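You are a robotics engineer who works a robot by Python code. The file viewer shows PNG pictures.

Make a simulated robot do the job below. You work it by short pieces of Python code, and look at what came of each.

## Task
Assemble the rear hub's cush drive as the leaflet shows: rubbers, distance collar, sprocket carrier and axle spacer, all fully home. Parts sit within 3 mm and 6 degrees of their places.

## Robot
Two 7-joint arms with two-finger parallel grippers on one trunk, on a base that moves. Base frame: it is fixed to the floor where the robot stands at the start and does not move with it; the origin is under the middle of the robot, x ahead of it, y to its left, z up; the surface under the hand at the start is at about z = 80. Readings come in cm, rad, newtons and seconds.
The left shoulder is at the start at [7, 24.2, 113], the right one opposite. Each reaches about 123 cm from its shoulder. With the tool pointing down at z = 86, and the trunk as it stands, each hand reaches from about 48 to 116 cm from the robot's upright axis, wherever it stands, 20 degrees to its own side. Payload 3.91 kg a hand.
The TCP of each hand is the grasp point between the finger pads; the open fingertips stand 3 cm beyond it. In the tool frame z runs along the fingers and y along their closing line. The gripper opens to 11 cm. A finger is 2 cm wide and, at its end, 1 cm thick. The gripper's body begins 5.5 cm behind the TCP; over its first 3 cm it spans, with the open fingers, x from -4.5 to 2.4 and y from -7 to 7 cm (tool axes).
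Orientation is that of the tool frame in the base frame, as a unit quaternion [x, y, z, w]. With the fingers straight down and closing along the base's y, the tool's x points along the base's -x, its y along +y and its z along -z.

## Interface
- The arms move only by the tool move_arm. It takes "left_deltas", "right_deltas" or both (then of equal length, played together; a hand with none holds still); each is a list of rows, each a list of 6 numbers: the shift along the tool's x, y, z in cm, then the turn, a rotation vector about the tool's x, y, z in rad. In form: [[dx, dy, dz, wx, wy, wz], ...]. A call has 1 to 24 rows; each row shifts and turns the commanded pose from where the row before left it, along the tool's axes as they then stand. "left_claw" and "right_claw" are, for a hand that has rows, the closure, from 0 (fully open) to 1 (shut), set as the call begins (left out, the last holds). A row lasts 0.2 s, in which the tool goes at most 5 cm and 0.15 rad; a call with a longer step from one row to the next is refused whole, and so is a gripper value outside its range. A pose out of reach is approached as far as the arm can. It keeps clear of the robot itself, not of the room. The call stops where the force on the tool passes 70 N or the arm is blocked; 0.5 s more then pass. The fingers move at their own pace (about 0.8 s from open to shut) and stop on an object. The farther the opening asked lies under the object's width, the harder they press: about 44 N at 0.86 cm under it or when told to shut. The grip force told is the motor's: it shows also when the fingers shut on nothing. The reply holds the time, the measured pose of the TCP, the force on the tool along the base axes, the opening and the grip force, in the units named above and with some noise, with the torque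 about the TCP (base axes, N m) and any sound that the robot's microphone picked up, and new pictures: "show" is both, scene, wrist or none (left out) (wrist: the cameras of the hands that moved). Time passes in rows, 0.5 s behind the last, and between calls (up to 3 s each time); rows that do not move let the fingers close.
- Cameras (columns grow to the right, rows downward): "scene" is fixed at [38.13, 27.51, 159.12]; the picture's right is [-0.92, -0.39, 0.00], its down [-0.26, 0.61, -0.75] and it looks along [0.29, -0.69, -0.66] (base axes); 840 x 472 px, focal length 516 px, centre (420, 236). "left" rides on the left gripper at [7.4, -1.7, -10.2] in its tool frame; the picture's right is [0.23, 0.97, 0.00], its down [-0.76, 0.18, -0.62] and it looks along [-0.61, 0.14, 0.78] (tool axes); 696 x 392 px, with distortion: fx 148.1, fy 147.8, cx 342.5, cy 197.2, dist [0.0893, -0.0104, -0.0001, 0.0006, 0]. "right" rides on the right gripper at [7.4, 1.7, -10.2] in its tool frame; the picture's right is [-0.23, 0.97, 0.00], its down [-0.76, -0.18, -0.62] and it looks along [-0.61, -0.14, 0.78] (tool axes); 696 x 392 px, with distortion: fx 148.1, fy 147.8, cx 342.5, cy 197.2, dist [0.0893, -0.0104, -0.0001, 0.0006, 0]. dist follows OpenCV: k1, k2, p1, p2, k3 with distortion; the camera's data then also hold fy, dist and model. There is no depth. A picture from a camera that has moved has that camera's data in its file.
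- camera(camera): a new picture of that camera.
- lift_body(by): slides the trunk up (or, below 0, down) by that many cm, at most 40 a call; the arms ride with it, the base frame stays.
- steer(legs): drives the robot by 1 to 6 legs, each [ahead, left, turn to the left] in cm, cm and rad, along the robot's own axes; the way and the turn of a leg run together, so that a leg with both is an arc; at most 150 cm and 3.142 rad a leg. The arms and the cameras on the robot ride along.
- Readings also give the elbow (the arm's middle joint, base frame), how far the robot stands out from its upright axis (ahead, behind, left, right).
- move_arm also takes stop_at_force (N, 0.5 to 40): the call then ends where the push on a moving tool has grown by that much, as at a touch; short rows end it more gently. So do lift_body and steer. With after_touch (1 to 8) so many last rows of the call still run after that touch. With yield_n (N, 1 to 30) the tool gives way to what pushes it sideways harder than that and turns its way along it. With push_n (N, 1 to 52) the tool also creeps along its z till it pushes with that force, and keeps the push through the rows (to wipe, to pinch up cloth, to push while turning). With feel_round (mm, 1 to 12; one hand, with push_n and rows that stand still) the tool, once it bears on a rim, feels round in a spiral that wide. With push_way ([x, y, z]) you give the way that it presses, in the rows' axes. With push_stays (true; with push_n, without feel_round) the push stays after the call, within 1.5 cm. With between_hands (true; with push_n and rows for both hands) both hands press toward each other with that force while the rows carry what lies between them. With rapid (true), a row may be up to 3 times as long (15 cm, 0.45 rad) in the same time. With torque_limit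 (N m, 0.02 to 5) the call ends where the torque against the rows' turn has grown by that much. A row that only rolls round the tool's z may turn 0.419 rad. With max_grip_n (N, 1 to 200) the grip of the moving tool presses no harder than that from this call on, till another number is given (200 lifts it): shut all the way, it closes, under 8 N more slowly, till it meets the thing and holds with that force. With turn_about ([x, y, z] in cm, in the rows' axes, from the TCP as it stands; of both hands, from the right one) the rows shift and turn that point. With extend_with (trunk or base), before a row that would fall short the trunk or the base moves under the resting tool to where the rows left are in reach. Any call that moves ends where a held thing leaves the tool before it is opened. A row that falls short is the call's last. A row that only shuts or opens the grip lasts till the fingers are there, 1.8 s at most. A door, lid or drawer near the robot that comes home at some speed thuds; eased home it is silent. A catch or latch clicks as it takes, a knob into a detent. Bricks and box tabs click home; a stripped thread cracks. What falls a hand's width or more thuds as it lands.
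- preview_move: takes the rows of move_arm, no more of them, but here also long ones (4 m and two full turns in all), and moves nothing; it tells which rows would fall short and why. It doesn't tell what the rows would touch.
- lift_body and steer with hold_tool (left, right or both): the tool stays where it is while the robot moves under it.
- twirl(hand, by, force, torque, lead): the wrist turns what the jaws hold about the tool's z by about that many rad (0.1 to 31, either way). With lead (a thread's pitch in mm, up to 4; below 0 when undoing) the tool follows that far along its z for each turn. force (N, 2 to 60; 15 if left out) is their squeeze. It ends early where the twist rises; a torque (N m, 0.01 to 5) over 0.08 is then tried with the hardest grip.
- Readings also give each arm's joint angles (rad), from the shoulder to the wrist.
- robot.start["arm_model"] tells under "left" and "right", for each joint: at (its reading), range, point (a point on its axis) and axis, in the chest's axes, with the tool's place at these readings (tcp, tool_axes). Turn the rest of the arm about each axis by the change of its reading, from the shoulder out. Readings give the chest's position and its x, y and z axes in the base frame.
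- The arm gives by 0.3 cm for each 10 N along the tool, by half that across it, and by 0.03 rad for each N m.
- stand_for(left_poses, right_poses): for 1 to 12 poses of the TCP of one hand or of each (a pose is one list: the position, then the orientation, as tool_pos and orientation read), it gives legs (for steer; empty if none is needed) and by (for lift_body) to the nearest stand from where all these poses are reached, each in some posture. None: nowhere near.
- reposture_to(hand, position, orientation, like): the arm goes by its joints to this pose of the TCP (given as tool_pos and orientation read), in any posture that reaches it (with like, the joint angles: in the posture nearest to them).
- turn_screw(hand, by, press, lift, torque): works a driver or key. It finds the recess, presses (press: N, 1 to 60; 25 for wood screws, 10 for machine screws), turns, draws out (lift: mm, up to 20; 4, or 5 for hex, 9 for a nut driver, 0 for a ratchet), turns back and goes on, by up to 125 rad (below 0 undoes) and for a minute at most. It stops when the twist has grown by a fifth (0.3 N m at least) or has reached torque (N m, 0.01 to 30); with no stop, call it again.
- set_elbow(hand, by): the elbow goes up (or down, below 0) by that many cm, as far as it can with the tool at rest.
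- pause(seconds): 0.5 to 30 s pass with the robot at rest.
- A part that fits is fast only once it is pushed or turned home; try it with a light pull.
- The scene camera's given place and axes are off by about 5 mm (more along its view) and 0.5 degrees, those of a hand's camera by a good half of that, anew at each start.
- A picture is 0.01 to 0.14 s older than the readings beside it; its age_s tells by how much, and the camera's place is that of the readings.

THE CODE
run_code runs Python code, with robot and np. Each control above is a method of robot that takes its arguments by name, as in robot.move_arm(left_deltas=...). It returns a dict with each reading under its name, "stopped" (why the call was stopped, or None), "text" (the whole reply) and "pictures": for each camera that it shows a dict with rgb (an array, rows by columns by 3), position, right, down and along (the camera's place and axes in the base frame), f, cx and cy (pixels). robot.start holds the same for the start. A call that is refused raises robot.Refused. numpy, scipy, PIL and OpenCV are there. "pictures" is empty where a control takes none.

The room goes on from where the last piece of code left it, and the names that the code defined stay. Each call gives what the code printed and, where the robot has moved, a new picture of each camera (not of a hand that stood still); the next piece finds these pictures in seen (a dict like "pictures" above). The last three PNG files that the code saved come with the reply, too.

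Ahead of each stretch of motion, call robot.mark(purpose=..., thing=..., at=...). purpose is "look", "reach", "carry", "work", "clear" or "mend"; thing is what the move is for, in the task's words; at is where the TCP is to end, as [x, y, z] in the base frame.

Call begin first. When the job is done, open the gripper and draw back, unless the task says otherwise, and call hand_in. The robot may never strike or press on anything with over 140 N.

Request:
begin()

```text
The code runs in /workdir/runs/start0.
t: 0.0
left_tool_pos: [77.66, -15.59, 124.25]
left_orientation: [-0.001, 1.0, 0.001, 0.0]
left_contact_force: [0.9, -0.8, -0.5]
left_wrist_torque: [0.01, 0.02, -0.01]
left_finger_gap: 10.98
left_gripper_force: 0.2
left_joint angles: [1.895, 0.169, -1.428, 1.361, -1.297, 1.815, -1.892]
left_elbow: [58.0, 29.78, 130.49]
right_tool_pos: [59.97, -65.4, 117.79]
right_orientation: [0.0, 1.0, 0.001, 0.0]
right_contact_force: [-0.3, 0.4, 0.5]
right_wrist_torque: [0.01, 0.02, 0.01]
right_finger_gap: 11.01
right_gripper_force: 0.0
right_joint angles: [1.723, 1.464, -1.25, 1.806, 1.698, -2.018, 0.372]
right_elbow: [16.0, -77.79, 115.34]
trunk travel left (down, up): [-57.5, 36.5]
robot x, y, heading: [0.12, -0.02, -0.001]
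stands out: [83.3, 27.0, 37.4, 86.0]
chest position: [1.04, -0.64, 113.04]
chest axes: [[1.0, 0.0, -0.0087], [0.0, 1.0, 0.0051], [0.0087, -0.0051, 0.9999]]
at 0 s; pictures: scene, right, left
```

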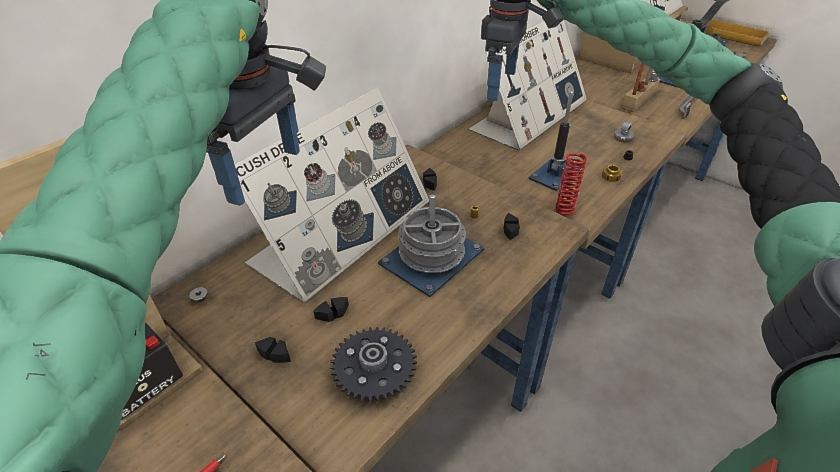

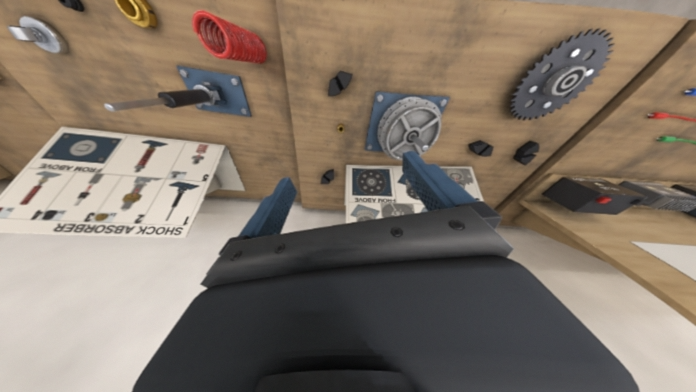

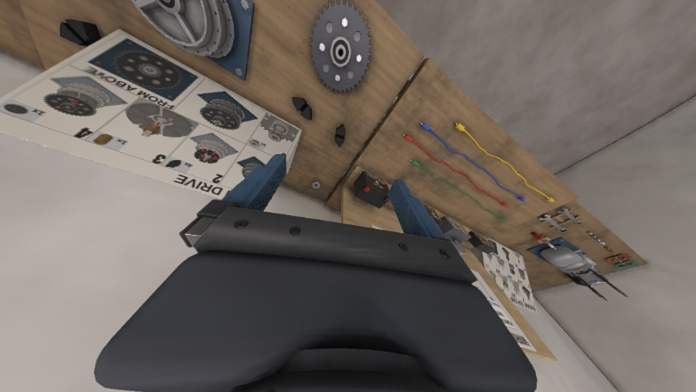

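```python
from PIL import Image
import cv2, os
print(robot.start.keys())
P=robot.start['pictures']
for k,v in P.items():
    print(k,{a:(b if a!='rgb' else b.shape) for a,b in v.items()})
def crop(p,x0,y0,x1,y1,s,name):
    im=Image.fromarray(p['rgb'] if isinstance(p,dict) else p).crop((x0,y0,x1,y1))
    im=im.resize((int((x1-x0)*s),int((y1-y0)*s)),Image.LANCZOS); im.save(name)
crop(P['scene'],220,80,450,310,5,'a.png')
crop(P['scene'],170,150,550,420,3.5,'b.png')
crop(P['left'],0,0,400,220,3.5,'c.png')
print(robot.start['arm_model'])
print(os.listdir('.'))
```

```text
dict_keys(['stopped', 'text', 't', 'left_tool_pos', 'left_orientation', 'left_contact_force', 'left_wrist_torque', 'left_finger_gap', 'left_gripper_force', 'left_joint angles', 'left_elbow', 'right_tool_pos', 'right_orientation', 'right_contact_force', 'right_wrist_torque', 'right_finger_gap', 'right_gripper_force', 'right_joint angles', 'right_elbow', 'trunk travel left (down, up)', 'robot x, y, heading', 'stands out', 'chest position', 'chest axes', 'pictures', 'arm_model'])
scene {'position': array([ 38.13,  27.51, 159.12]), 'right': array([-0.9195, -0.3931,  0.    ]), 'down': array([-0.2598,  0.6078, -0.7504]), 'along': array([ 0.295, -0.69 , -0.661]), 'f': 515.7, 'cx': 420.0, 'cy': 236.0, 'age_s': 0.023, 'rgb': (472, 840, 3)}
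right {'position': array([ 52.78, -63.71, 128.22]), 'right': array([2.286e-01, 9.735e-01, 8.000e-04]), 'down': array([ 0.7613, -0.1793,  0.623 ]), 'along': array([ 0.6067, -0.1418, -0.7822]), 'f': 148.1, 'cx': 342.5, 'cy': 197.2, 'fy': 147.8, 'dist': array([ 0.0893, -0.0104, -0.0001,  0.0006,  0.    ]), 'model': 'radial', 'age_s': 0.046, 'rgb': (392, 696, 3)}
left {'position': array([ 70.33, -17.29, 134.51]), 'right': array([-0.2283,  0.9736,  0.0022]), 'down': array([0.7633, 0.1775, 0.6212]), 'along': array([ 0.6043,  0.1435, -0.7836]), 'f': 148.1, 'cx': 342.5, 'cy': 197.2, 'fy': 147.8, 'dist': array([ 0.0893, -0.0104, -0.0001,  0.0006,  0.    ]), 'model': 'radial', 'age_s': 0.041, 'rgb': (392, 696, 3)}
{'left': {'at': [1.89508, 0.16877, -1.42855, 1.36101, -1.29695, 1.81567, -1.89124], 'range': [[-1.15192, 2.96706], [-0.40143, 2.56563], [-2.56563, 2.56563], [0.03491, 2.51327], [-2.86234, 2.86234], [-2.00713, 2.00713], [-3.00197, 3.00197]], 'point': [[6.02, 16.16, 0.05], [6.02, 24.83, 0.0], [21.13, 27.58, 5.21], [56.81, 30.38, 18.1], [64.94, 17.08, 23.2], [75.2, -14.09, 31.89], [75.29, -14.14, 26.4]], 'axis': [[0.0, -1.0, 0.0051], [-0.3268, 0.0048, 0.9451], [-0.9317, -0.1696, -0.3213], [0.346, -0.1446, -0.927], [-0.3023, 0.9182, -0.256], [0.9487, 0.316, 0.0132], [-0.0169, 0.0091, 0.9998]], 'slides': [False, False, False, False, False, False, False], 'tcp': [75.52, -14.26, 12.9], 'tool_axes': [[-0.9999, -0.001, -0.0169], [-0.0009, 1.0, -0.0091], [0.0169, -0.0091, -0.9998]]}, 'right': {'at': [1.72194, 1.46433, -1.25018, 1.80589, 1.69786, -2.0183, 0.37141], 'range': [[-1.15192, 2.96706], [-0.40143, 2.56563], [-2.56563, 2.56563], [0.03491, 2.51327], [-2.86234, 2.86234], [-2.00713, 2.00713], [-3.00197, 3.00197]], 'point': [[6.02, -15.01, 0.2], [6.02, -23.67, 0.25], [7.72, -39.8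, 0.61], [14.96, -77.06, 3.15], [29.4, -75.26, 10.7], [57.68, -63.99, 25.74], [57.77, -64.05, 20.24]], 'axis': [[0.0, -1.0, 0.0051], [0.1591, -0.0051, -0.9873], [0.1049, -0.9942, 0.022], [-0.4604, -0.0289, 0.8872], [0.8328, 0.3319, 0.443], [0.3631, -0.9316, 0.0152], [0.0163, -0.01, -0.9998]], 'slides': [False, False, False, False, False, False, False], 'tcp': [57.99, -64.18, 6.74], 'tool_axes': [[-0.9999, -0.0004, -0.0163], [-0.0002, 1.0, -0.01], [0.0163, -0.01, -0.9998]]}}
['now.json', '.link', '.new', 'a.png', '.mark', 'c.png', '.shown', 'printed.txt', 'pics', 'b.png']
at 0 s; pictures: a.png, b.png, c.png
```

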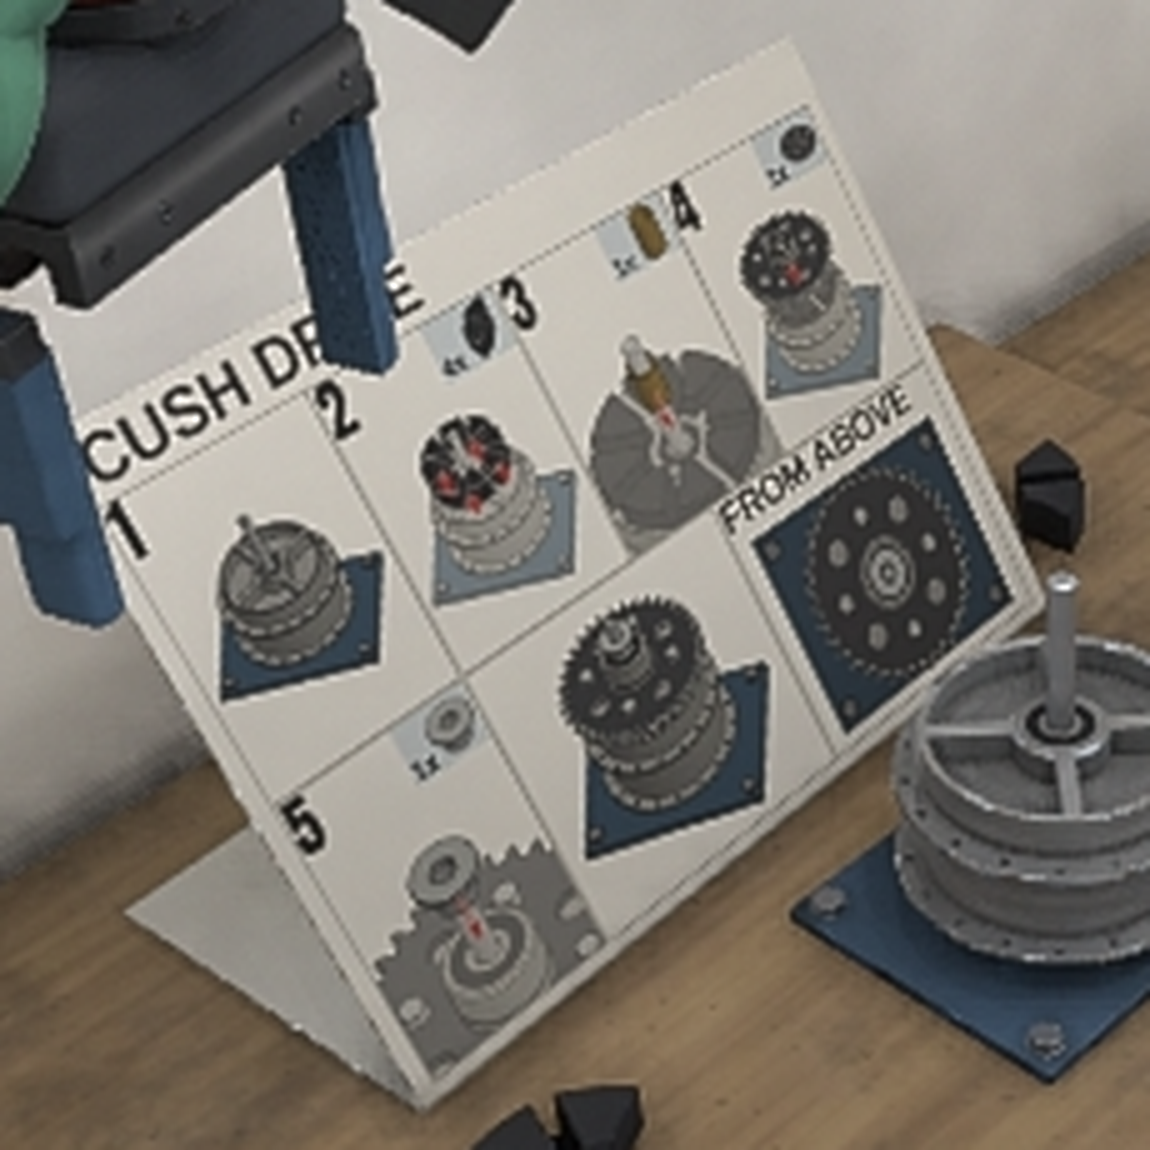

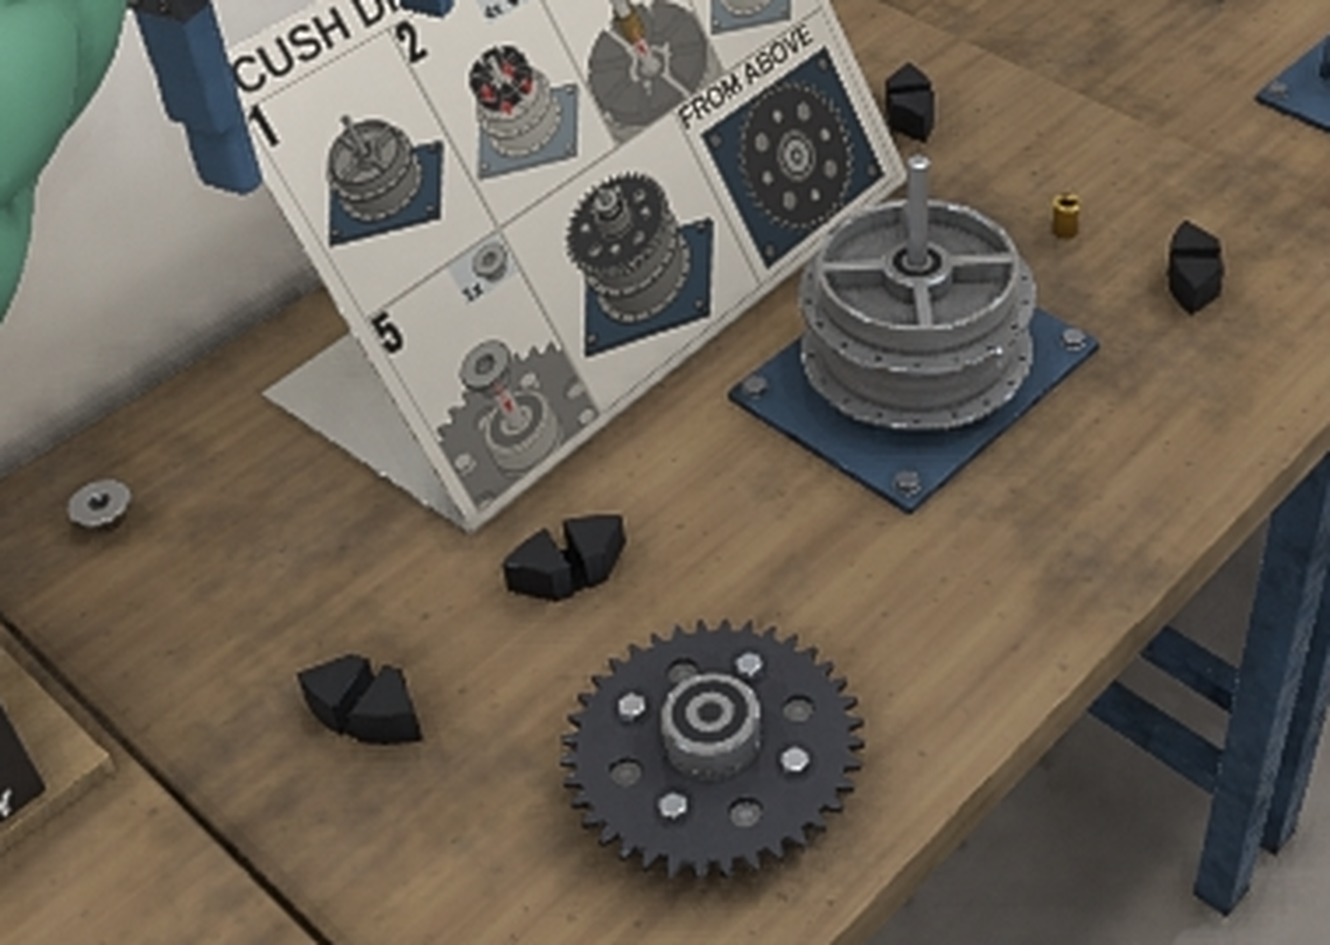

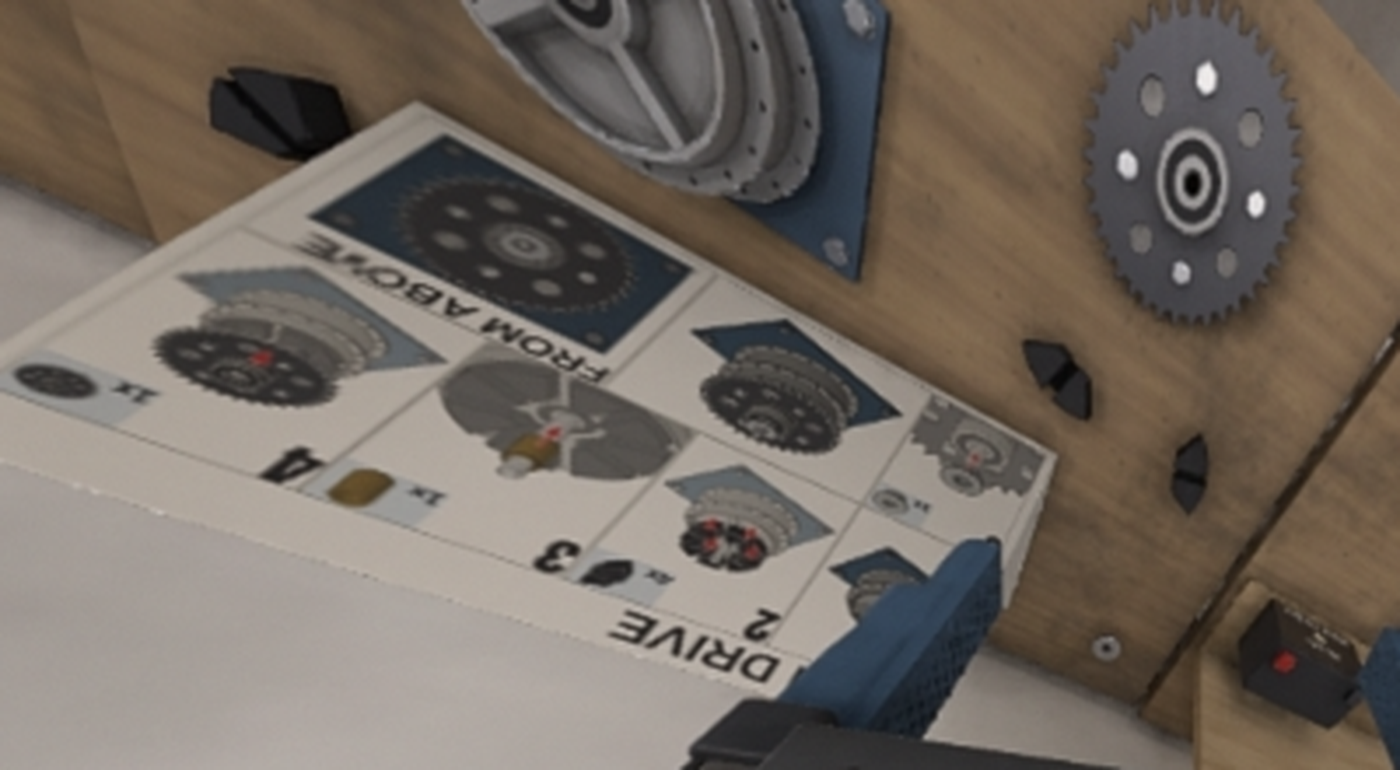

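```python
from scipy.spatial.transform import Rotation as Rot
from scipy.optimize import least_squares
def proj(p,X):
    X=np.asarray(X,float); d=X-p['position']
    x=d@p['right']; y=d@p['down']; z=d@p['along']
    x=x/z; y=y/z
    if 'dist' in p:
        k1,k2,p1,p2,k3=p['dist']; r2=x*x+y*y
        g=1+k1*r2+k2*r2*r2+k3*r2**3
        x,y=x*g+2*p1*x*y+p2*(r2+2*x*x), y*g+p1*(r2+2*y*y)+2*p2*x*y
    return np.stack([p['f']*x+p['cx'],p.get('fy',p['f'])*y+p['cy']],-1)
def ray(p,u,v):
    x=(u-p['cx'])/p['f']; y=(v-p['cy'])/p.get('fy',p['f'])
    if 'dist' in p:
        k1,k2,p1,p2,k3=p['dist']; x0,y0=x,y
        for i in range(60):
            r2=x*x+y*y; g=1+k1*r2+k2*r2*r2+k3*r2**3
            x=(x0-2*p1*x*y-p2*(r2+2*x*x))/g; y=(y0-p1*(r2+2*y*y)-2*p2*x*y)/g
    d=x*p['right']+y*p['down']+p['along']
    return d/np.linalg.norm(d)
def onz(p,u,v,z):
    d=ray(p,u,v); return p['position']+d*(z-p['position'][2])/d[2]
def tri(obs):
    A=np.zeros((3,3));b=np.zeros(3)
    for p,u,v in obs:
        d=ray(p,u,v);M=np.eye(3)-np.outer(d,d);A+=M;b+=M@p['position']
    X=np.linalg.solve(A,b)
    return X,[np.round(proj(p,X)-[u,v],1) for p,u,v in obs]
def ortho(p,xc,yc,half,z,s,grid=None):
    # picture: up = +x, left = +y
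    n=int(2*half*s)
    ii,jj=np.meshgrid(np.arange(n),np.arange(n),indexing='ij')
    X=np.stack([xc+half-(ii+.5)/s,yc+half-(jj+.5)/s,np.full(ii.shape,float(z))],-1)
    uv=proj(p,X).astype(np.float32)
    im=cv2.remap(np.asarray(p['rgb']),uv[...,0],uv[...,1],cv2.INTER_CUBIC)
    im=np.clip(im,0,255).astype(np.uint8).copy()
    if grid:
        for x in np.arange(np.ceil((xc-half)/grid)*grid,xc+half,grid):
            i=int((xc+half-x)*s); cv2.line(im,(0,i),(12,i),(255,255,0),1); cv2.putText(im,'%g'%x,(14,i+4),0,0.4,(255,255,0),1)
            for y in np.arange(np.ceil((yc-half)/grid)*grid,yc+half,grid):
                j=int((yc+half-y)*s); cv2.circle(im,(j,i),1,(0,255,255),-1)
        for y in np.arange(np.ceil((yc-half)/grid)*grid,yc+half,grid):
            j=int((yc+half-y)*s); cv2.line(im,(j,0),(j,12),(255,255,0),1); cv2.putText(im,'%g'%y,(j-10,24),0,0.4,(255,255,0),1)
    return im
def avg(cam,n=8):
    ps=[robot.camera(camera=cam)['pictures'][cam] for i in range(n)]
    p=dict(ps[-1]); p['rgb']=np.clip(np.mean([q['rgb'].astype(float) for q in ps],0)+.5,0,255).astype(np.uint8)
    for k in ['position','right','down','along']: p[k]=np.mean([q[k] for q in ps],0)
    return p
def save(im,name): Image.fromarray(im).save(name)
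def gam(im,g=0.55): return (255*(im/255.)**g).astype(np.uint8)
S0=avg('scene');L0=avg('left');R0=avg('right')
save(ortho(S0,70,-35,45,80,12,5),'a.png')
save(ortho(R0,70,-35,45,80,12,5),'b.png')
save(ortho(L0,70,-35,45,80,12,5),'c.png')
```

```text
at 0 s; pictures: a.png, b.png, c.png
```

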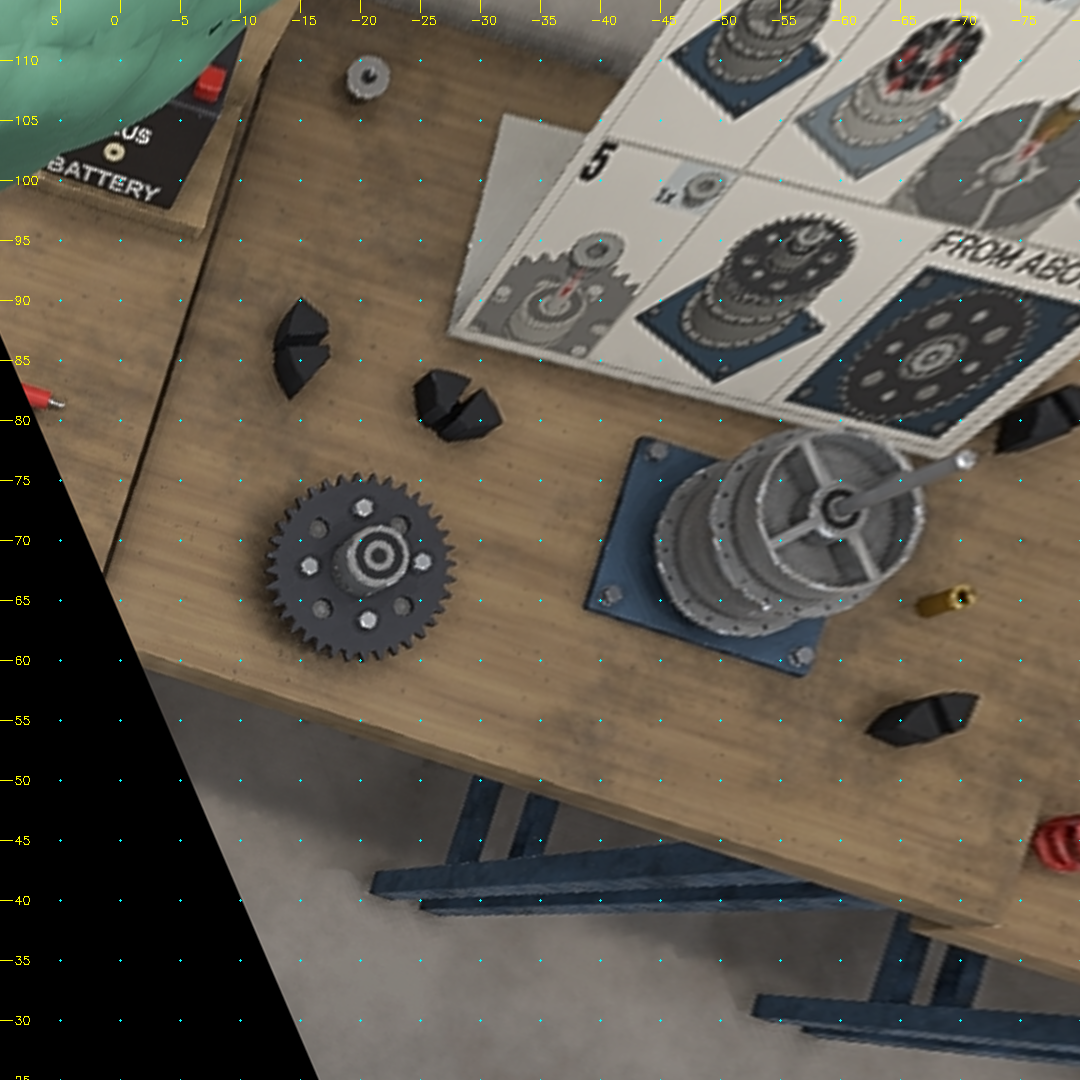

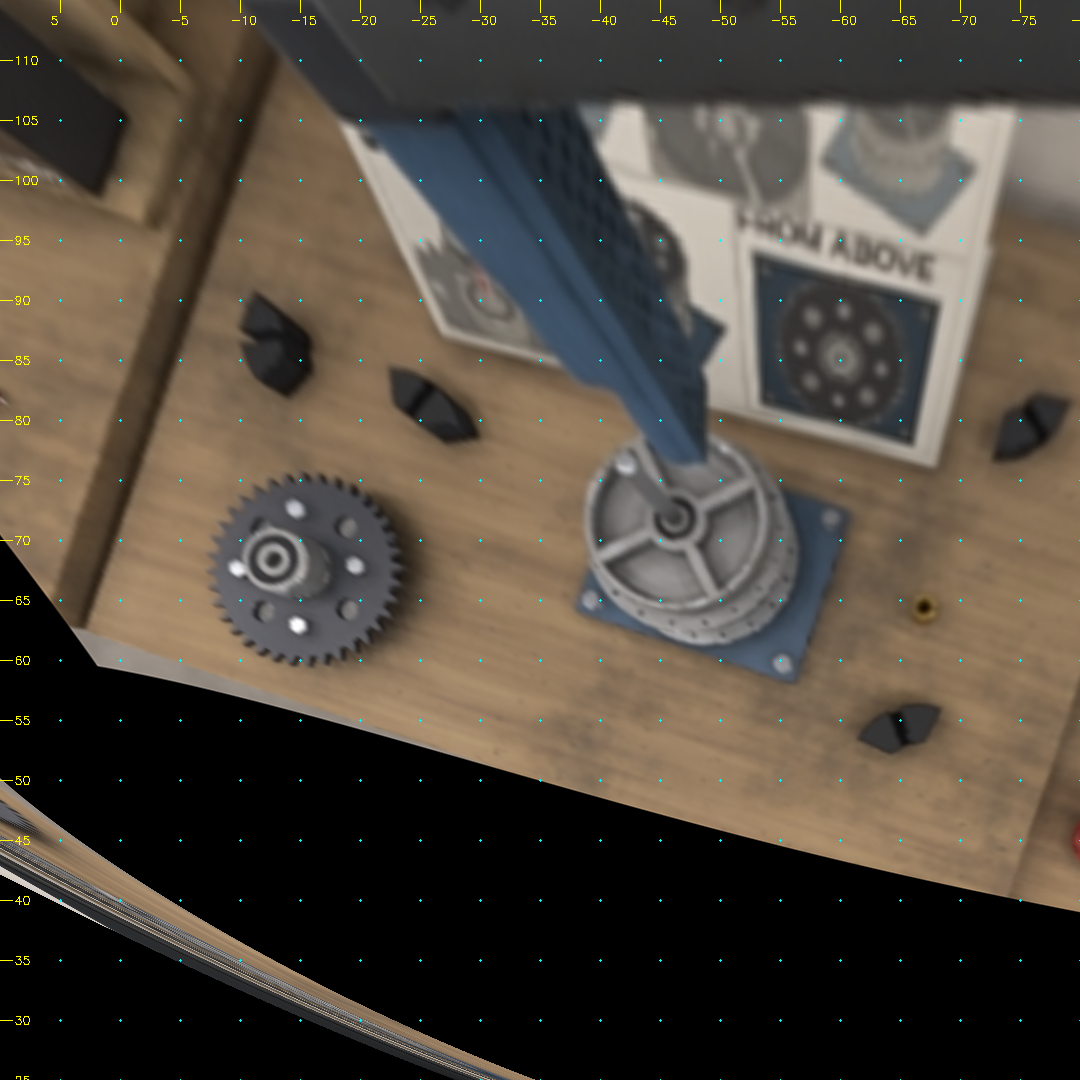

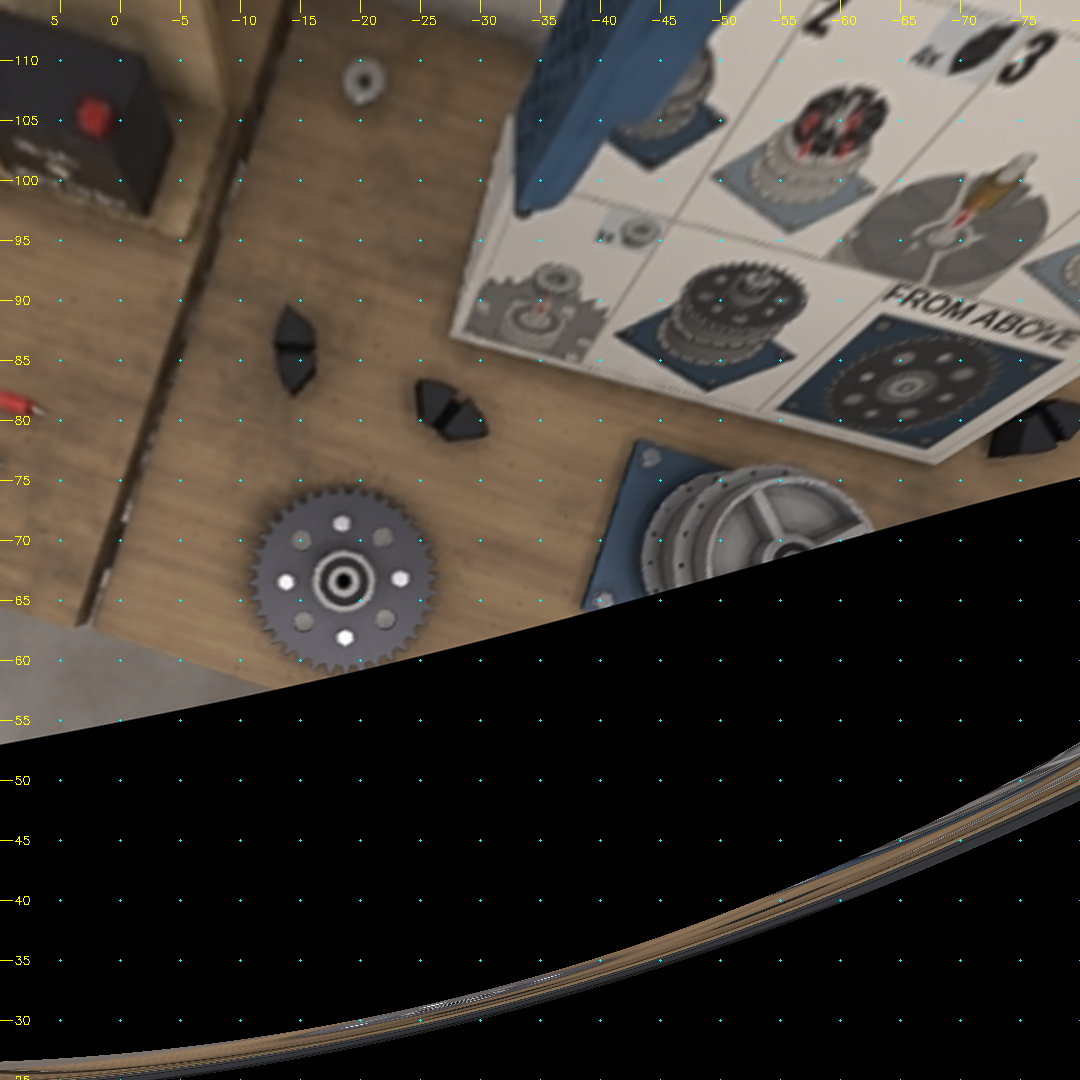

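```python
# rectify the leaflet from the scene camera
src=np.float32([[220+65/5-0.5,80+425/5-.5],[220+790/5-.5,80+38/5-.5],[220+1050/5-.5,80+610/5-.5],[220+425/5-.5,80+1105/5-.5]])
H=cv2.getPerspectiveTransform(src,np.float32([[0,0],[1500,0],[1500,1100],[0,1100]]))
save(cv2.warpPerspective(S0['rgb'],H,(1500,1100),flags=cv2.INTER_CUBIC),'a.png')
def tile(items,s,name,g=0.6,cols=None):
    ims=[]
    for p,X,h in items:
        u,v=proj(p,X) if len(X)==3 else X
        n=s
        M=np.float32([[2*h/n,0,u-h],[0,2*h/n,v-h]])
        im=cv2.warpAffine(p['rgb'],M,(n,n),flags=cv2.INTER_CUBIC|cv2.WARP_INVERSE_MAP)
        ims.append(gam(im,g))
    cols=cols or len(ims)
    while len(ims)%cols: ims.append(np.zeros_like(ims[0]))
    save(np.vstack([np.hstack(ims[i:i+cols]) for i in range(0,len(ims),cols)]),name)
rub=[[86,-14.5,81],[81,-27,81],[54.5,-65,81],[79,-75.5,81]]
tile([(S0,r,24) for r in rub]+[(L0,r,24) for r in rub]+[(R0,r,24) for r in rub],380,'b.png',0.45,4)
tile([(S0,[68.5,-49.5,88],55),(R0,[68.5,-49.5,88],50),(S0,[67,-18,83],55),(S0,[108,-20,81],18),(S0,[64,-67,81],18),(R0,[67,-18,83],60)],520,'c.png',0.8,3)
```

```text
at 0 s; pictures: a.png, b.png, c.png
```

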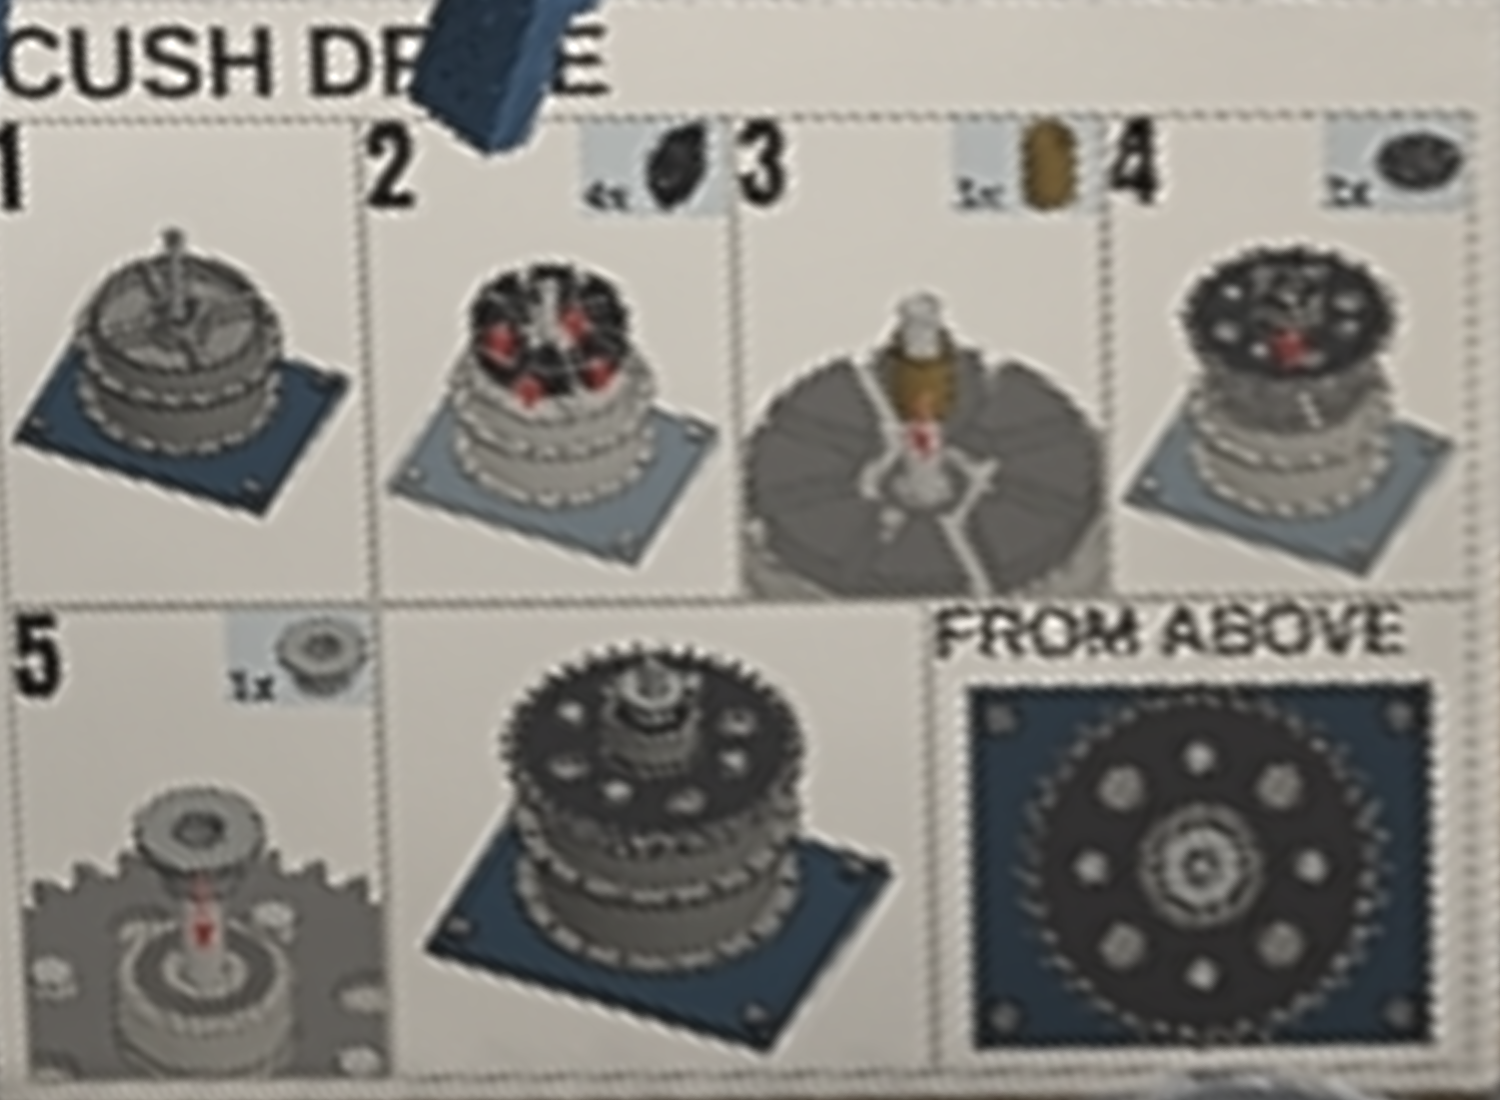

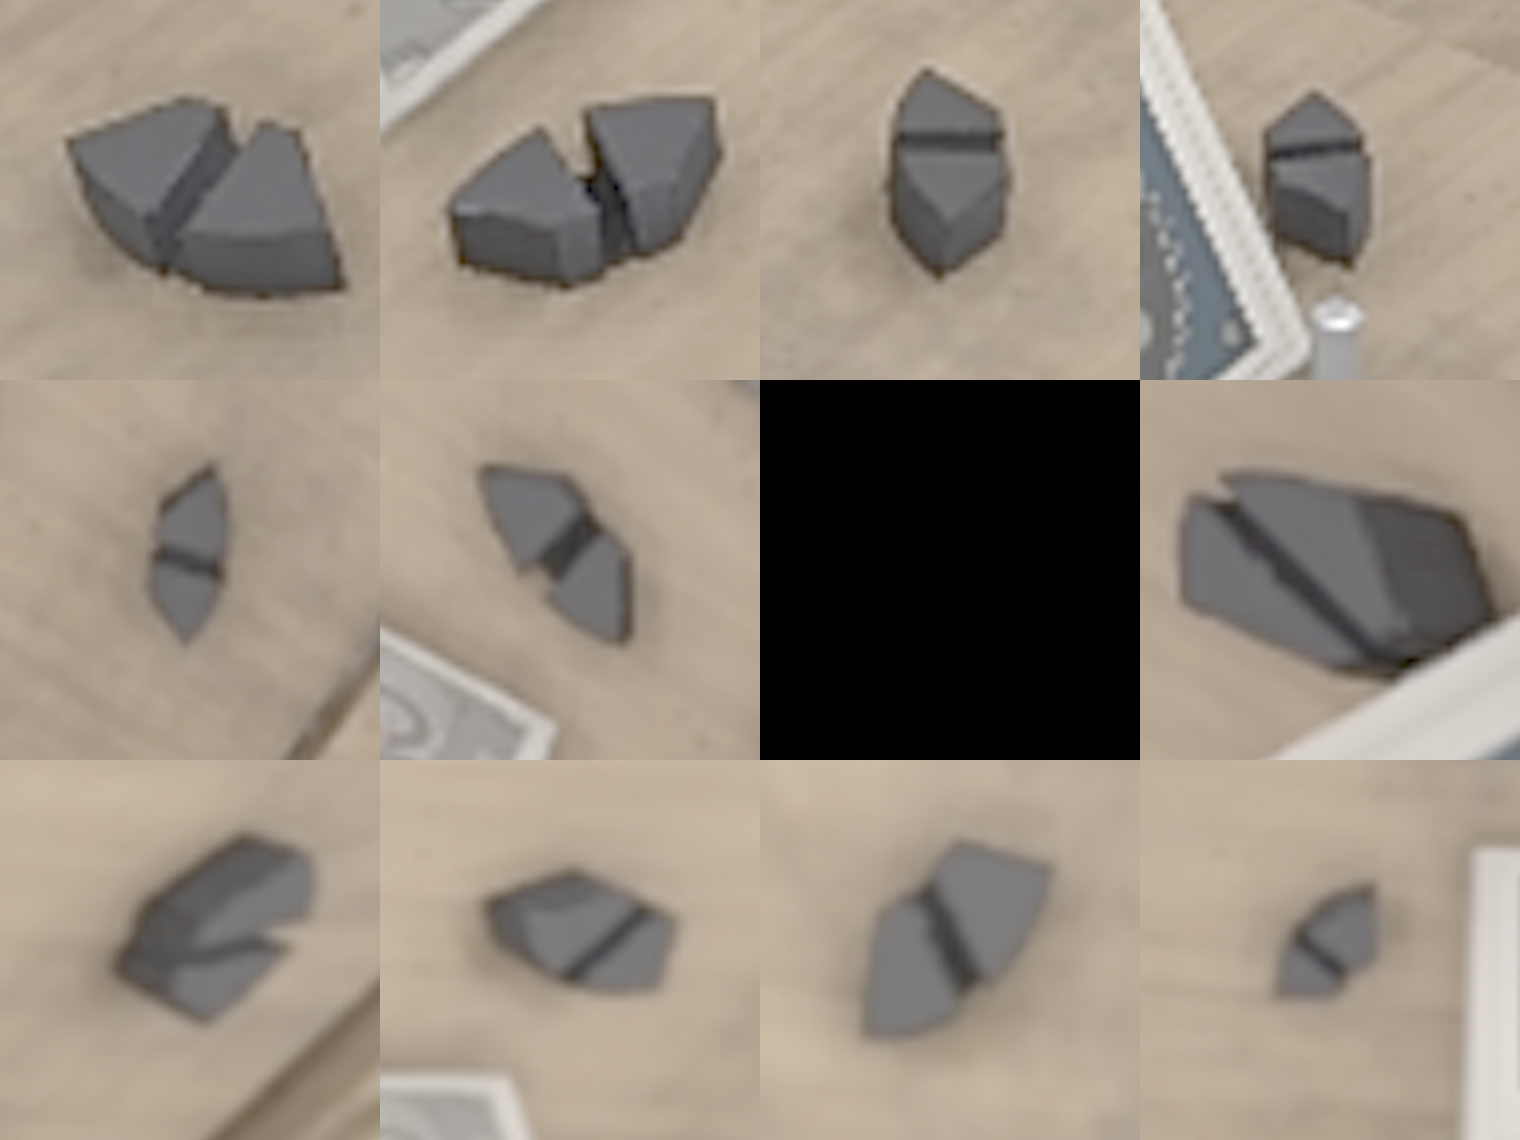

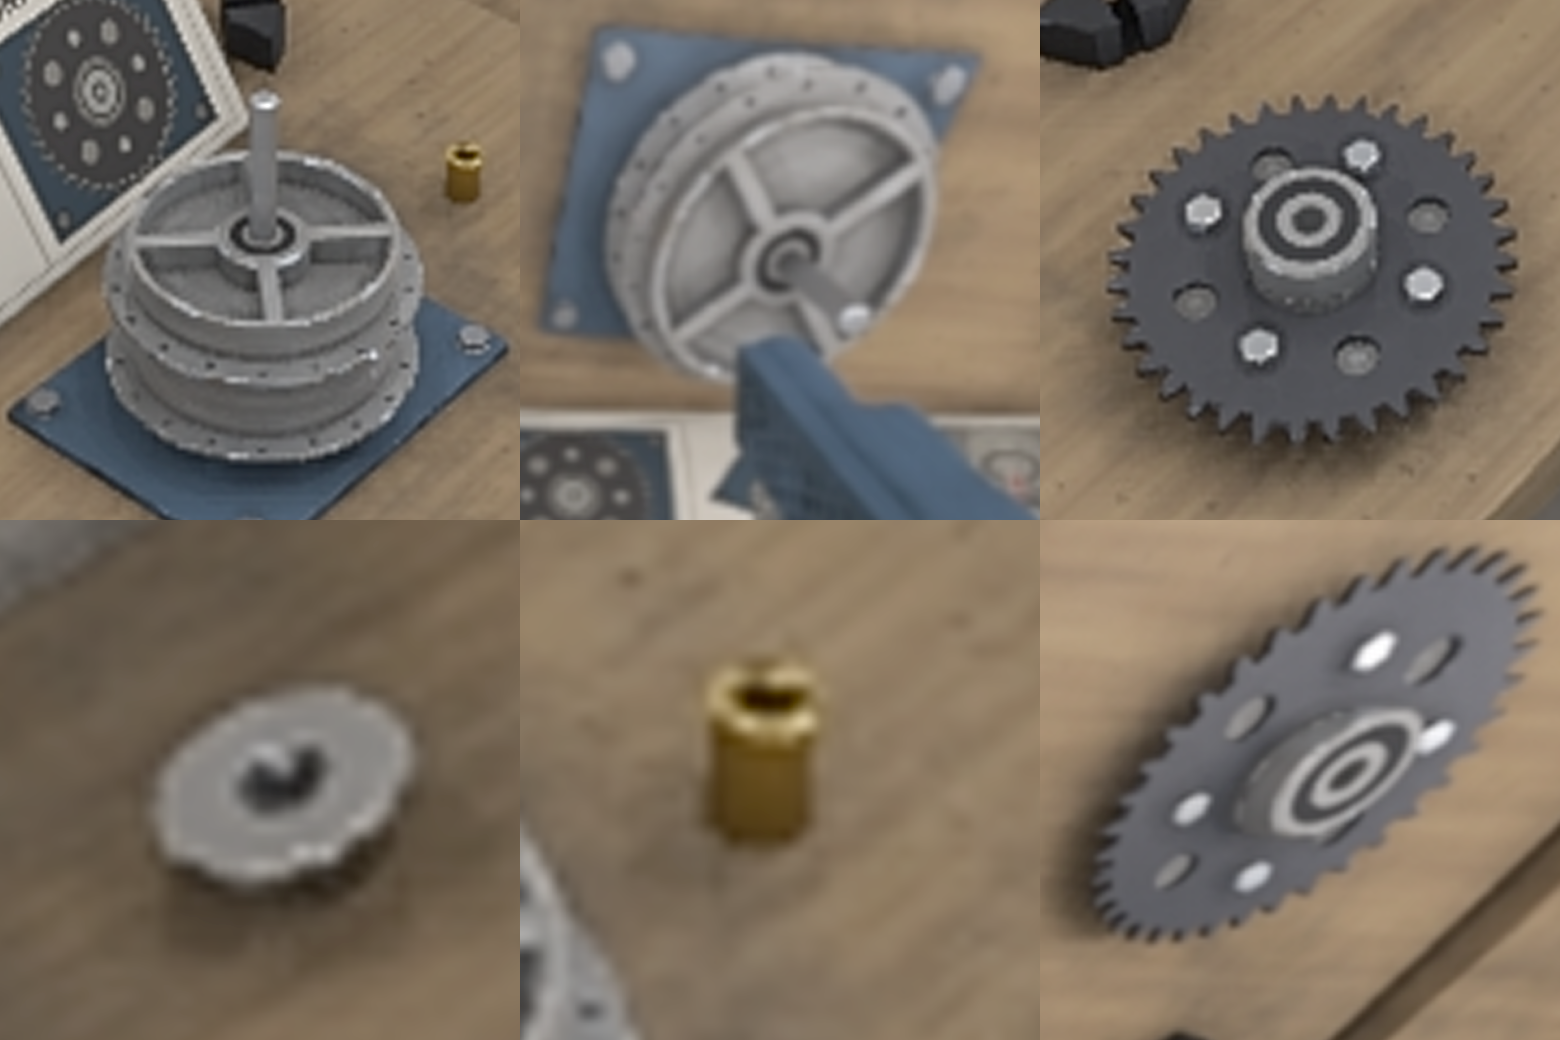

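```python
def zoom(p,u0,v0,h,n=760,g=0.8,curves=(),pts=(),step=None,ret=True):
    s=n/(2*h)
    M=np.float32([[1/s,0,u0-h],[0,1/s,v0-h]])
    im=cv2.warpAffine(p['rgb'],M,(n,n),flags=cv2.INTER_CUBIC|cv2.WARP_INVERSE_MAP)
    im=gam(im,g).copy()
    step=step or (10 if h>20 else 5)
    for u in np.arange(np.ceil((u0-h)/step)*step,u0+h,step):
        j=int(round((u-u0+h)*s)); cv2.line(im,(j,0),(j,8),(255,255,0),1); cv2.putText(im,'%d'%u,(j-12,20),0,0.38,(255,255,0),1)
    for v in np.arange(np.ceil((v0-h)/step)*step,v0+h,step):
        i=int(round((v-v0+h)*s)); cv2.line(im,(0,i),(8,i),(255,255,0),1); cv2.putText(im,'%d'%v,(10,i+4),0,0.38,(255,255,0),1)
    for c in curves:
        col=(255,0,0)
        if isinstance(c,tuple): c,col=c
        q=(proj(p,c)-[u0-h,v0-h])*s
        cv2.polylines(im,[np.round(q*16).astype(np.int32)],False,col,1,cv2.LINE_AA,4)
    for X in pts:
        q=((proj(p,X) if len(X)==3 else np.array(X))-[u0-h,v0-h])*s
        cv2.circle(im,tuple(int(a) for a in np.round(q*16)),32,(0,255,0),-1,cv2.LINE_AA,4)
    return im
save(np.hstack([zoom(S0,432,245,55),zoom(R0,408,128,45)]),'a.png')
save(np.hstack([zoom(S0,374,364,50),zoom(L0,340,50,50)]),'b.png')
save(np.hstack([zoom(S0,255,150,60,g=.6),zoom(S0,505,55,55,g=.6)]),'c.png')
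```

```text
at 0 s; pictures: a.png, b.png, c.png
```

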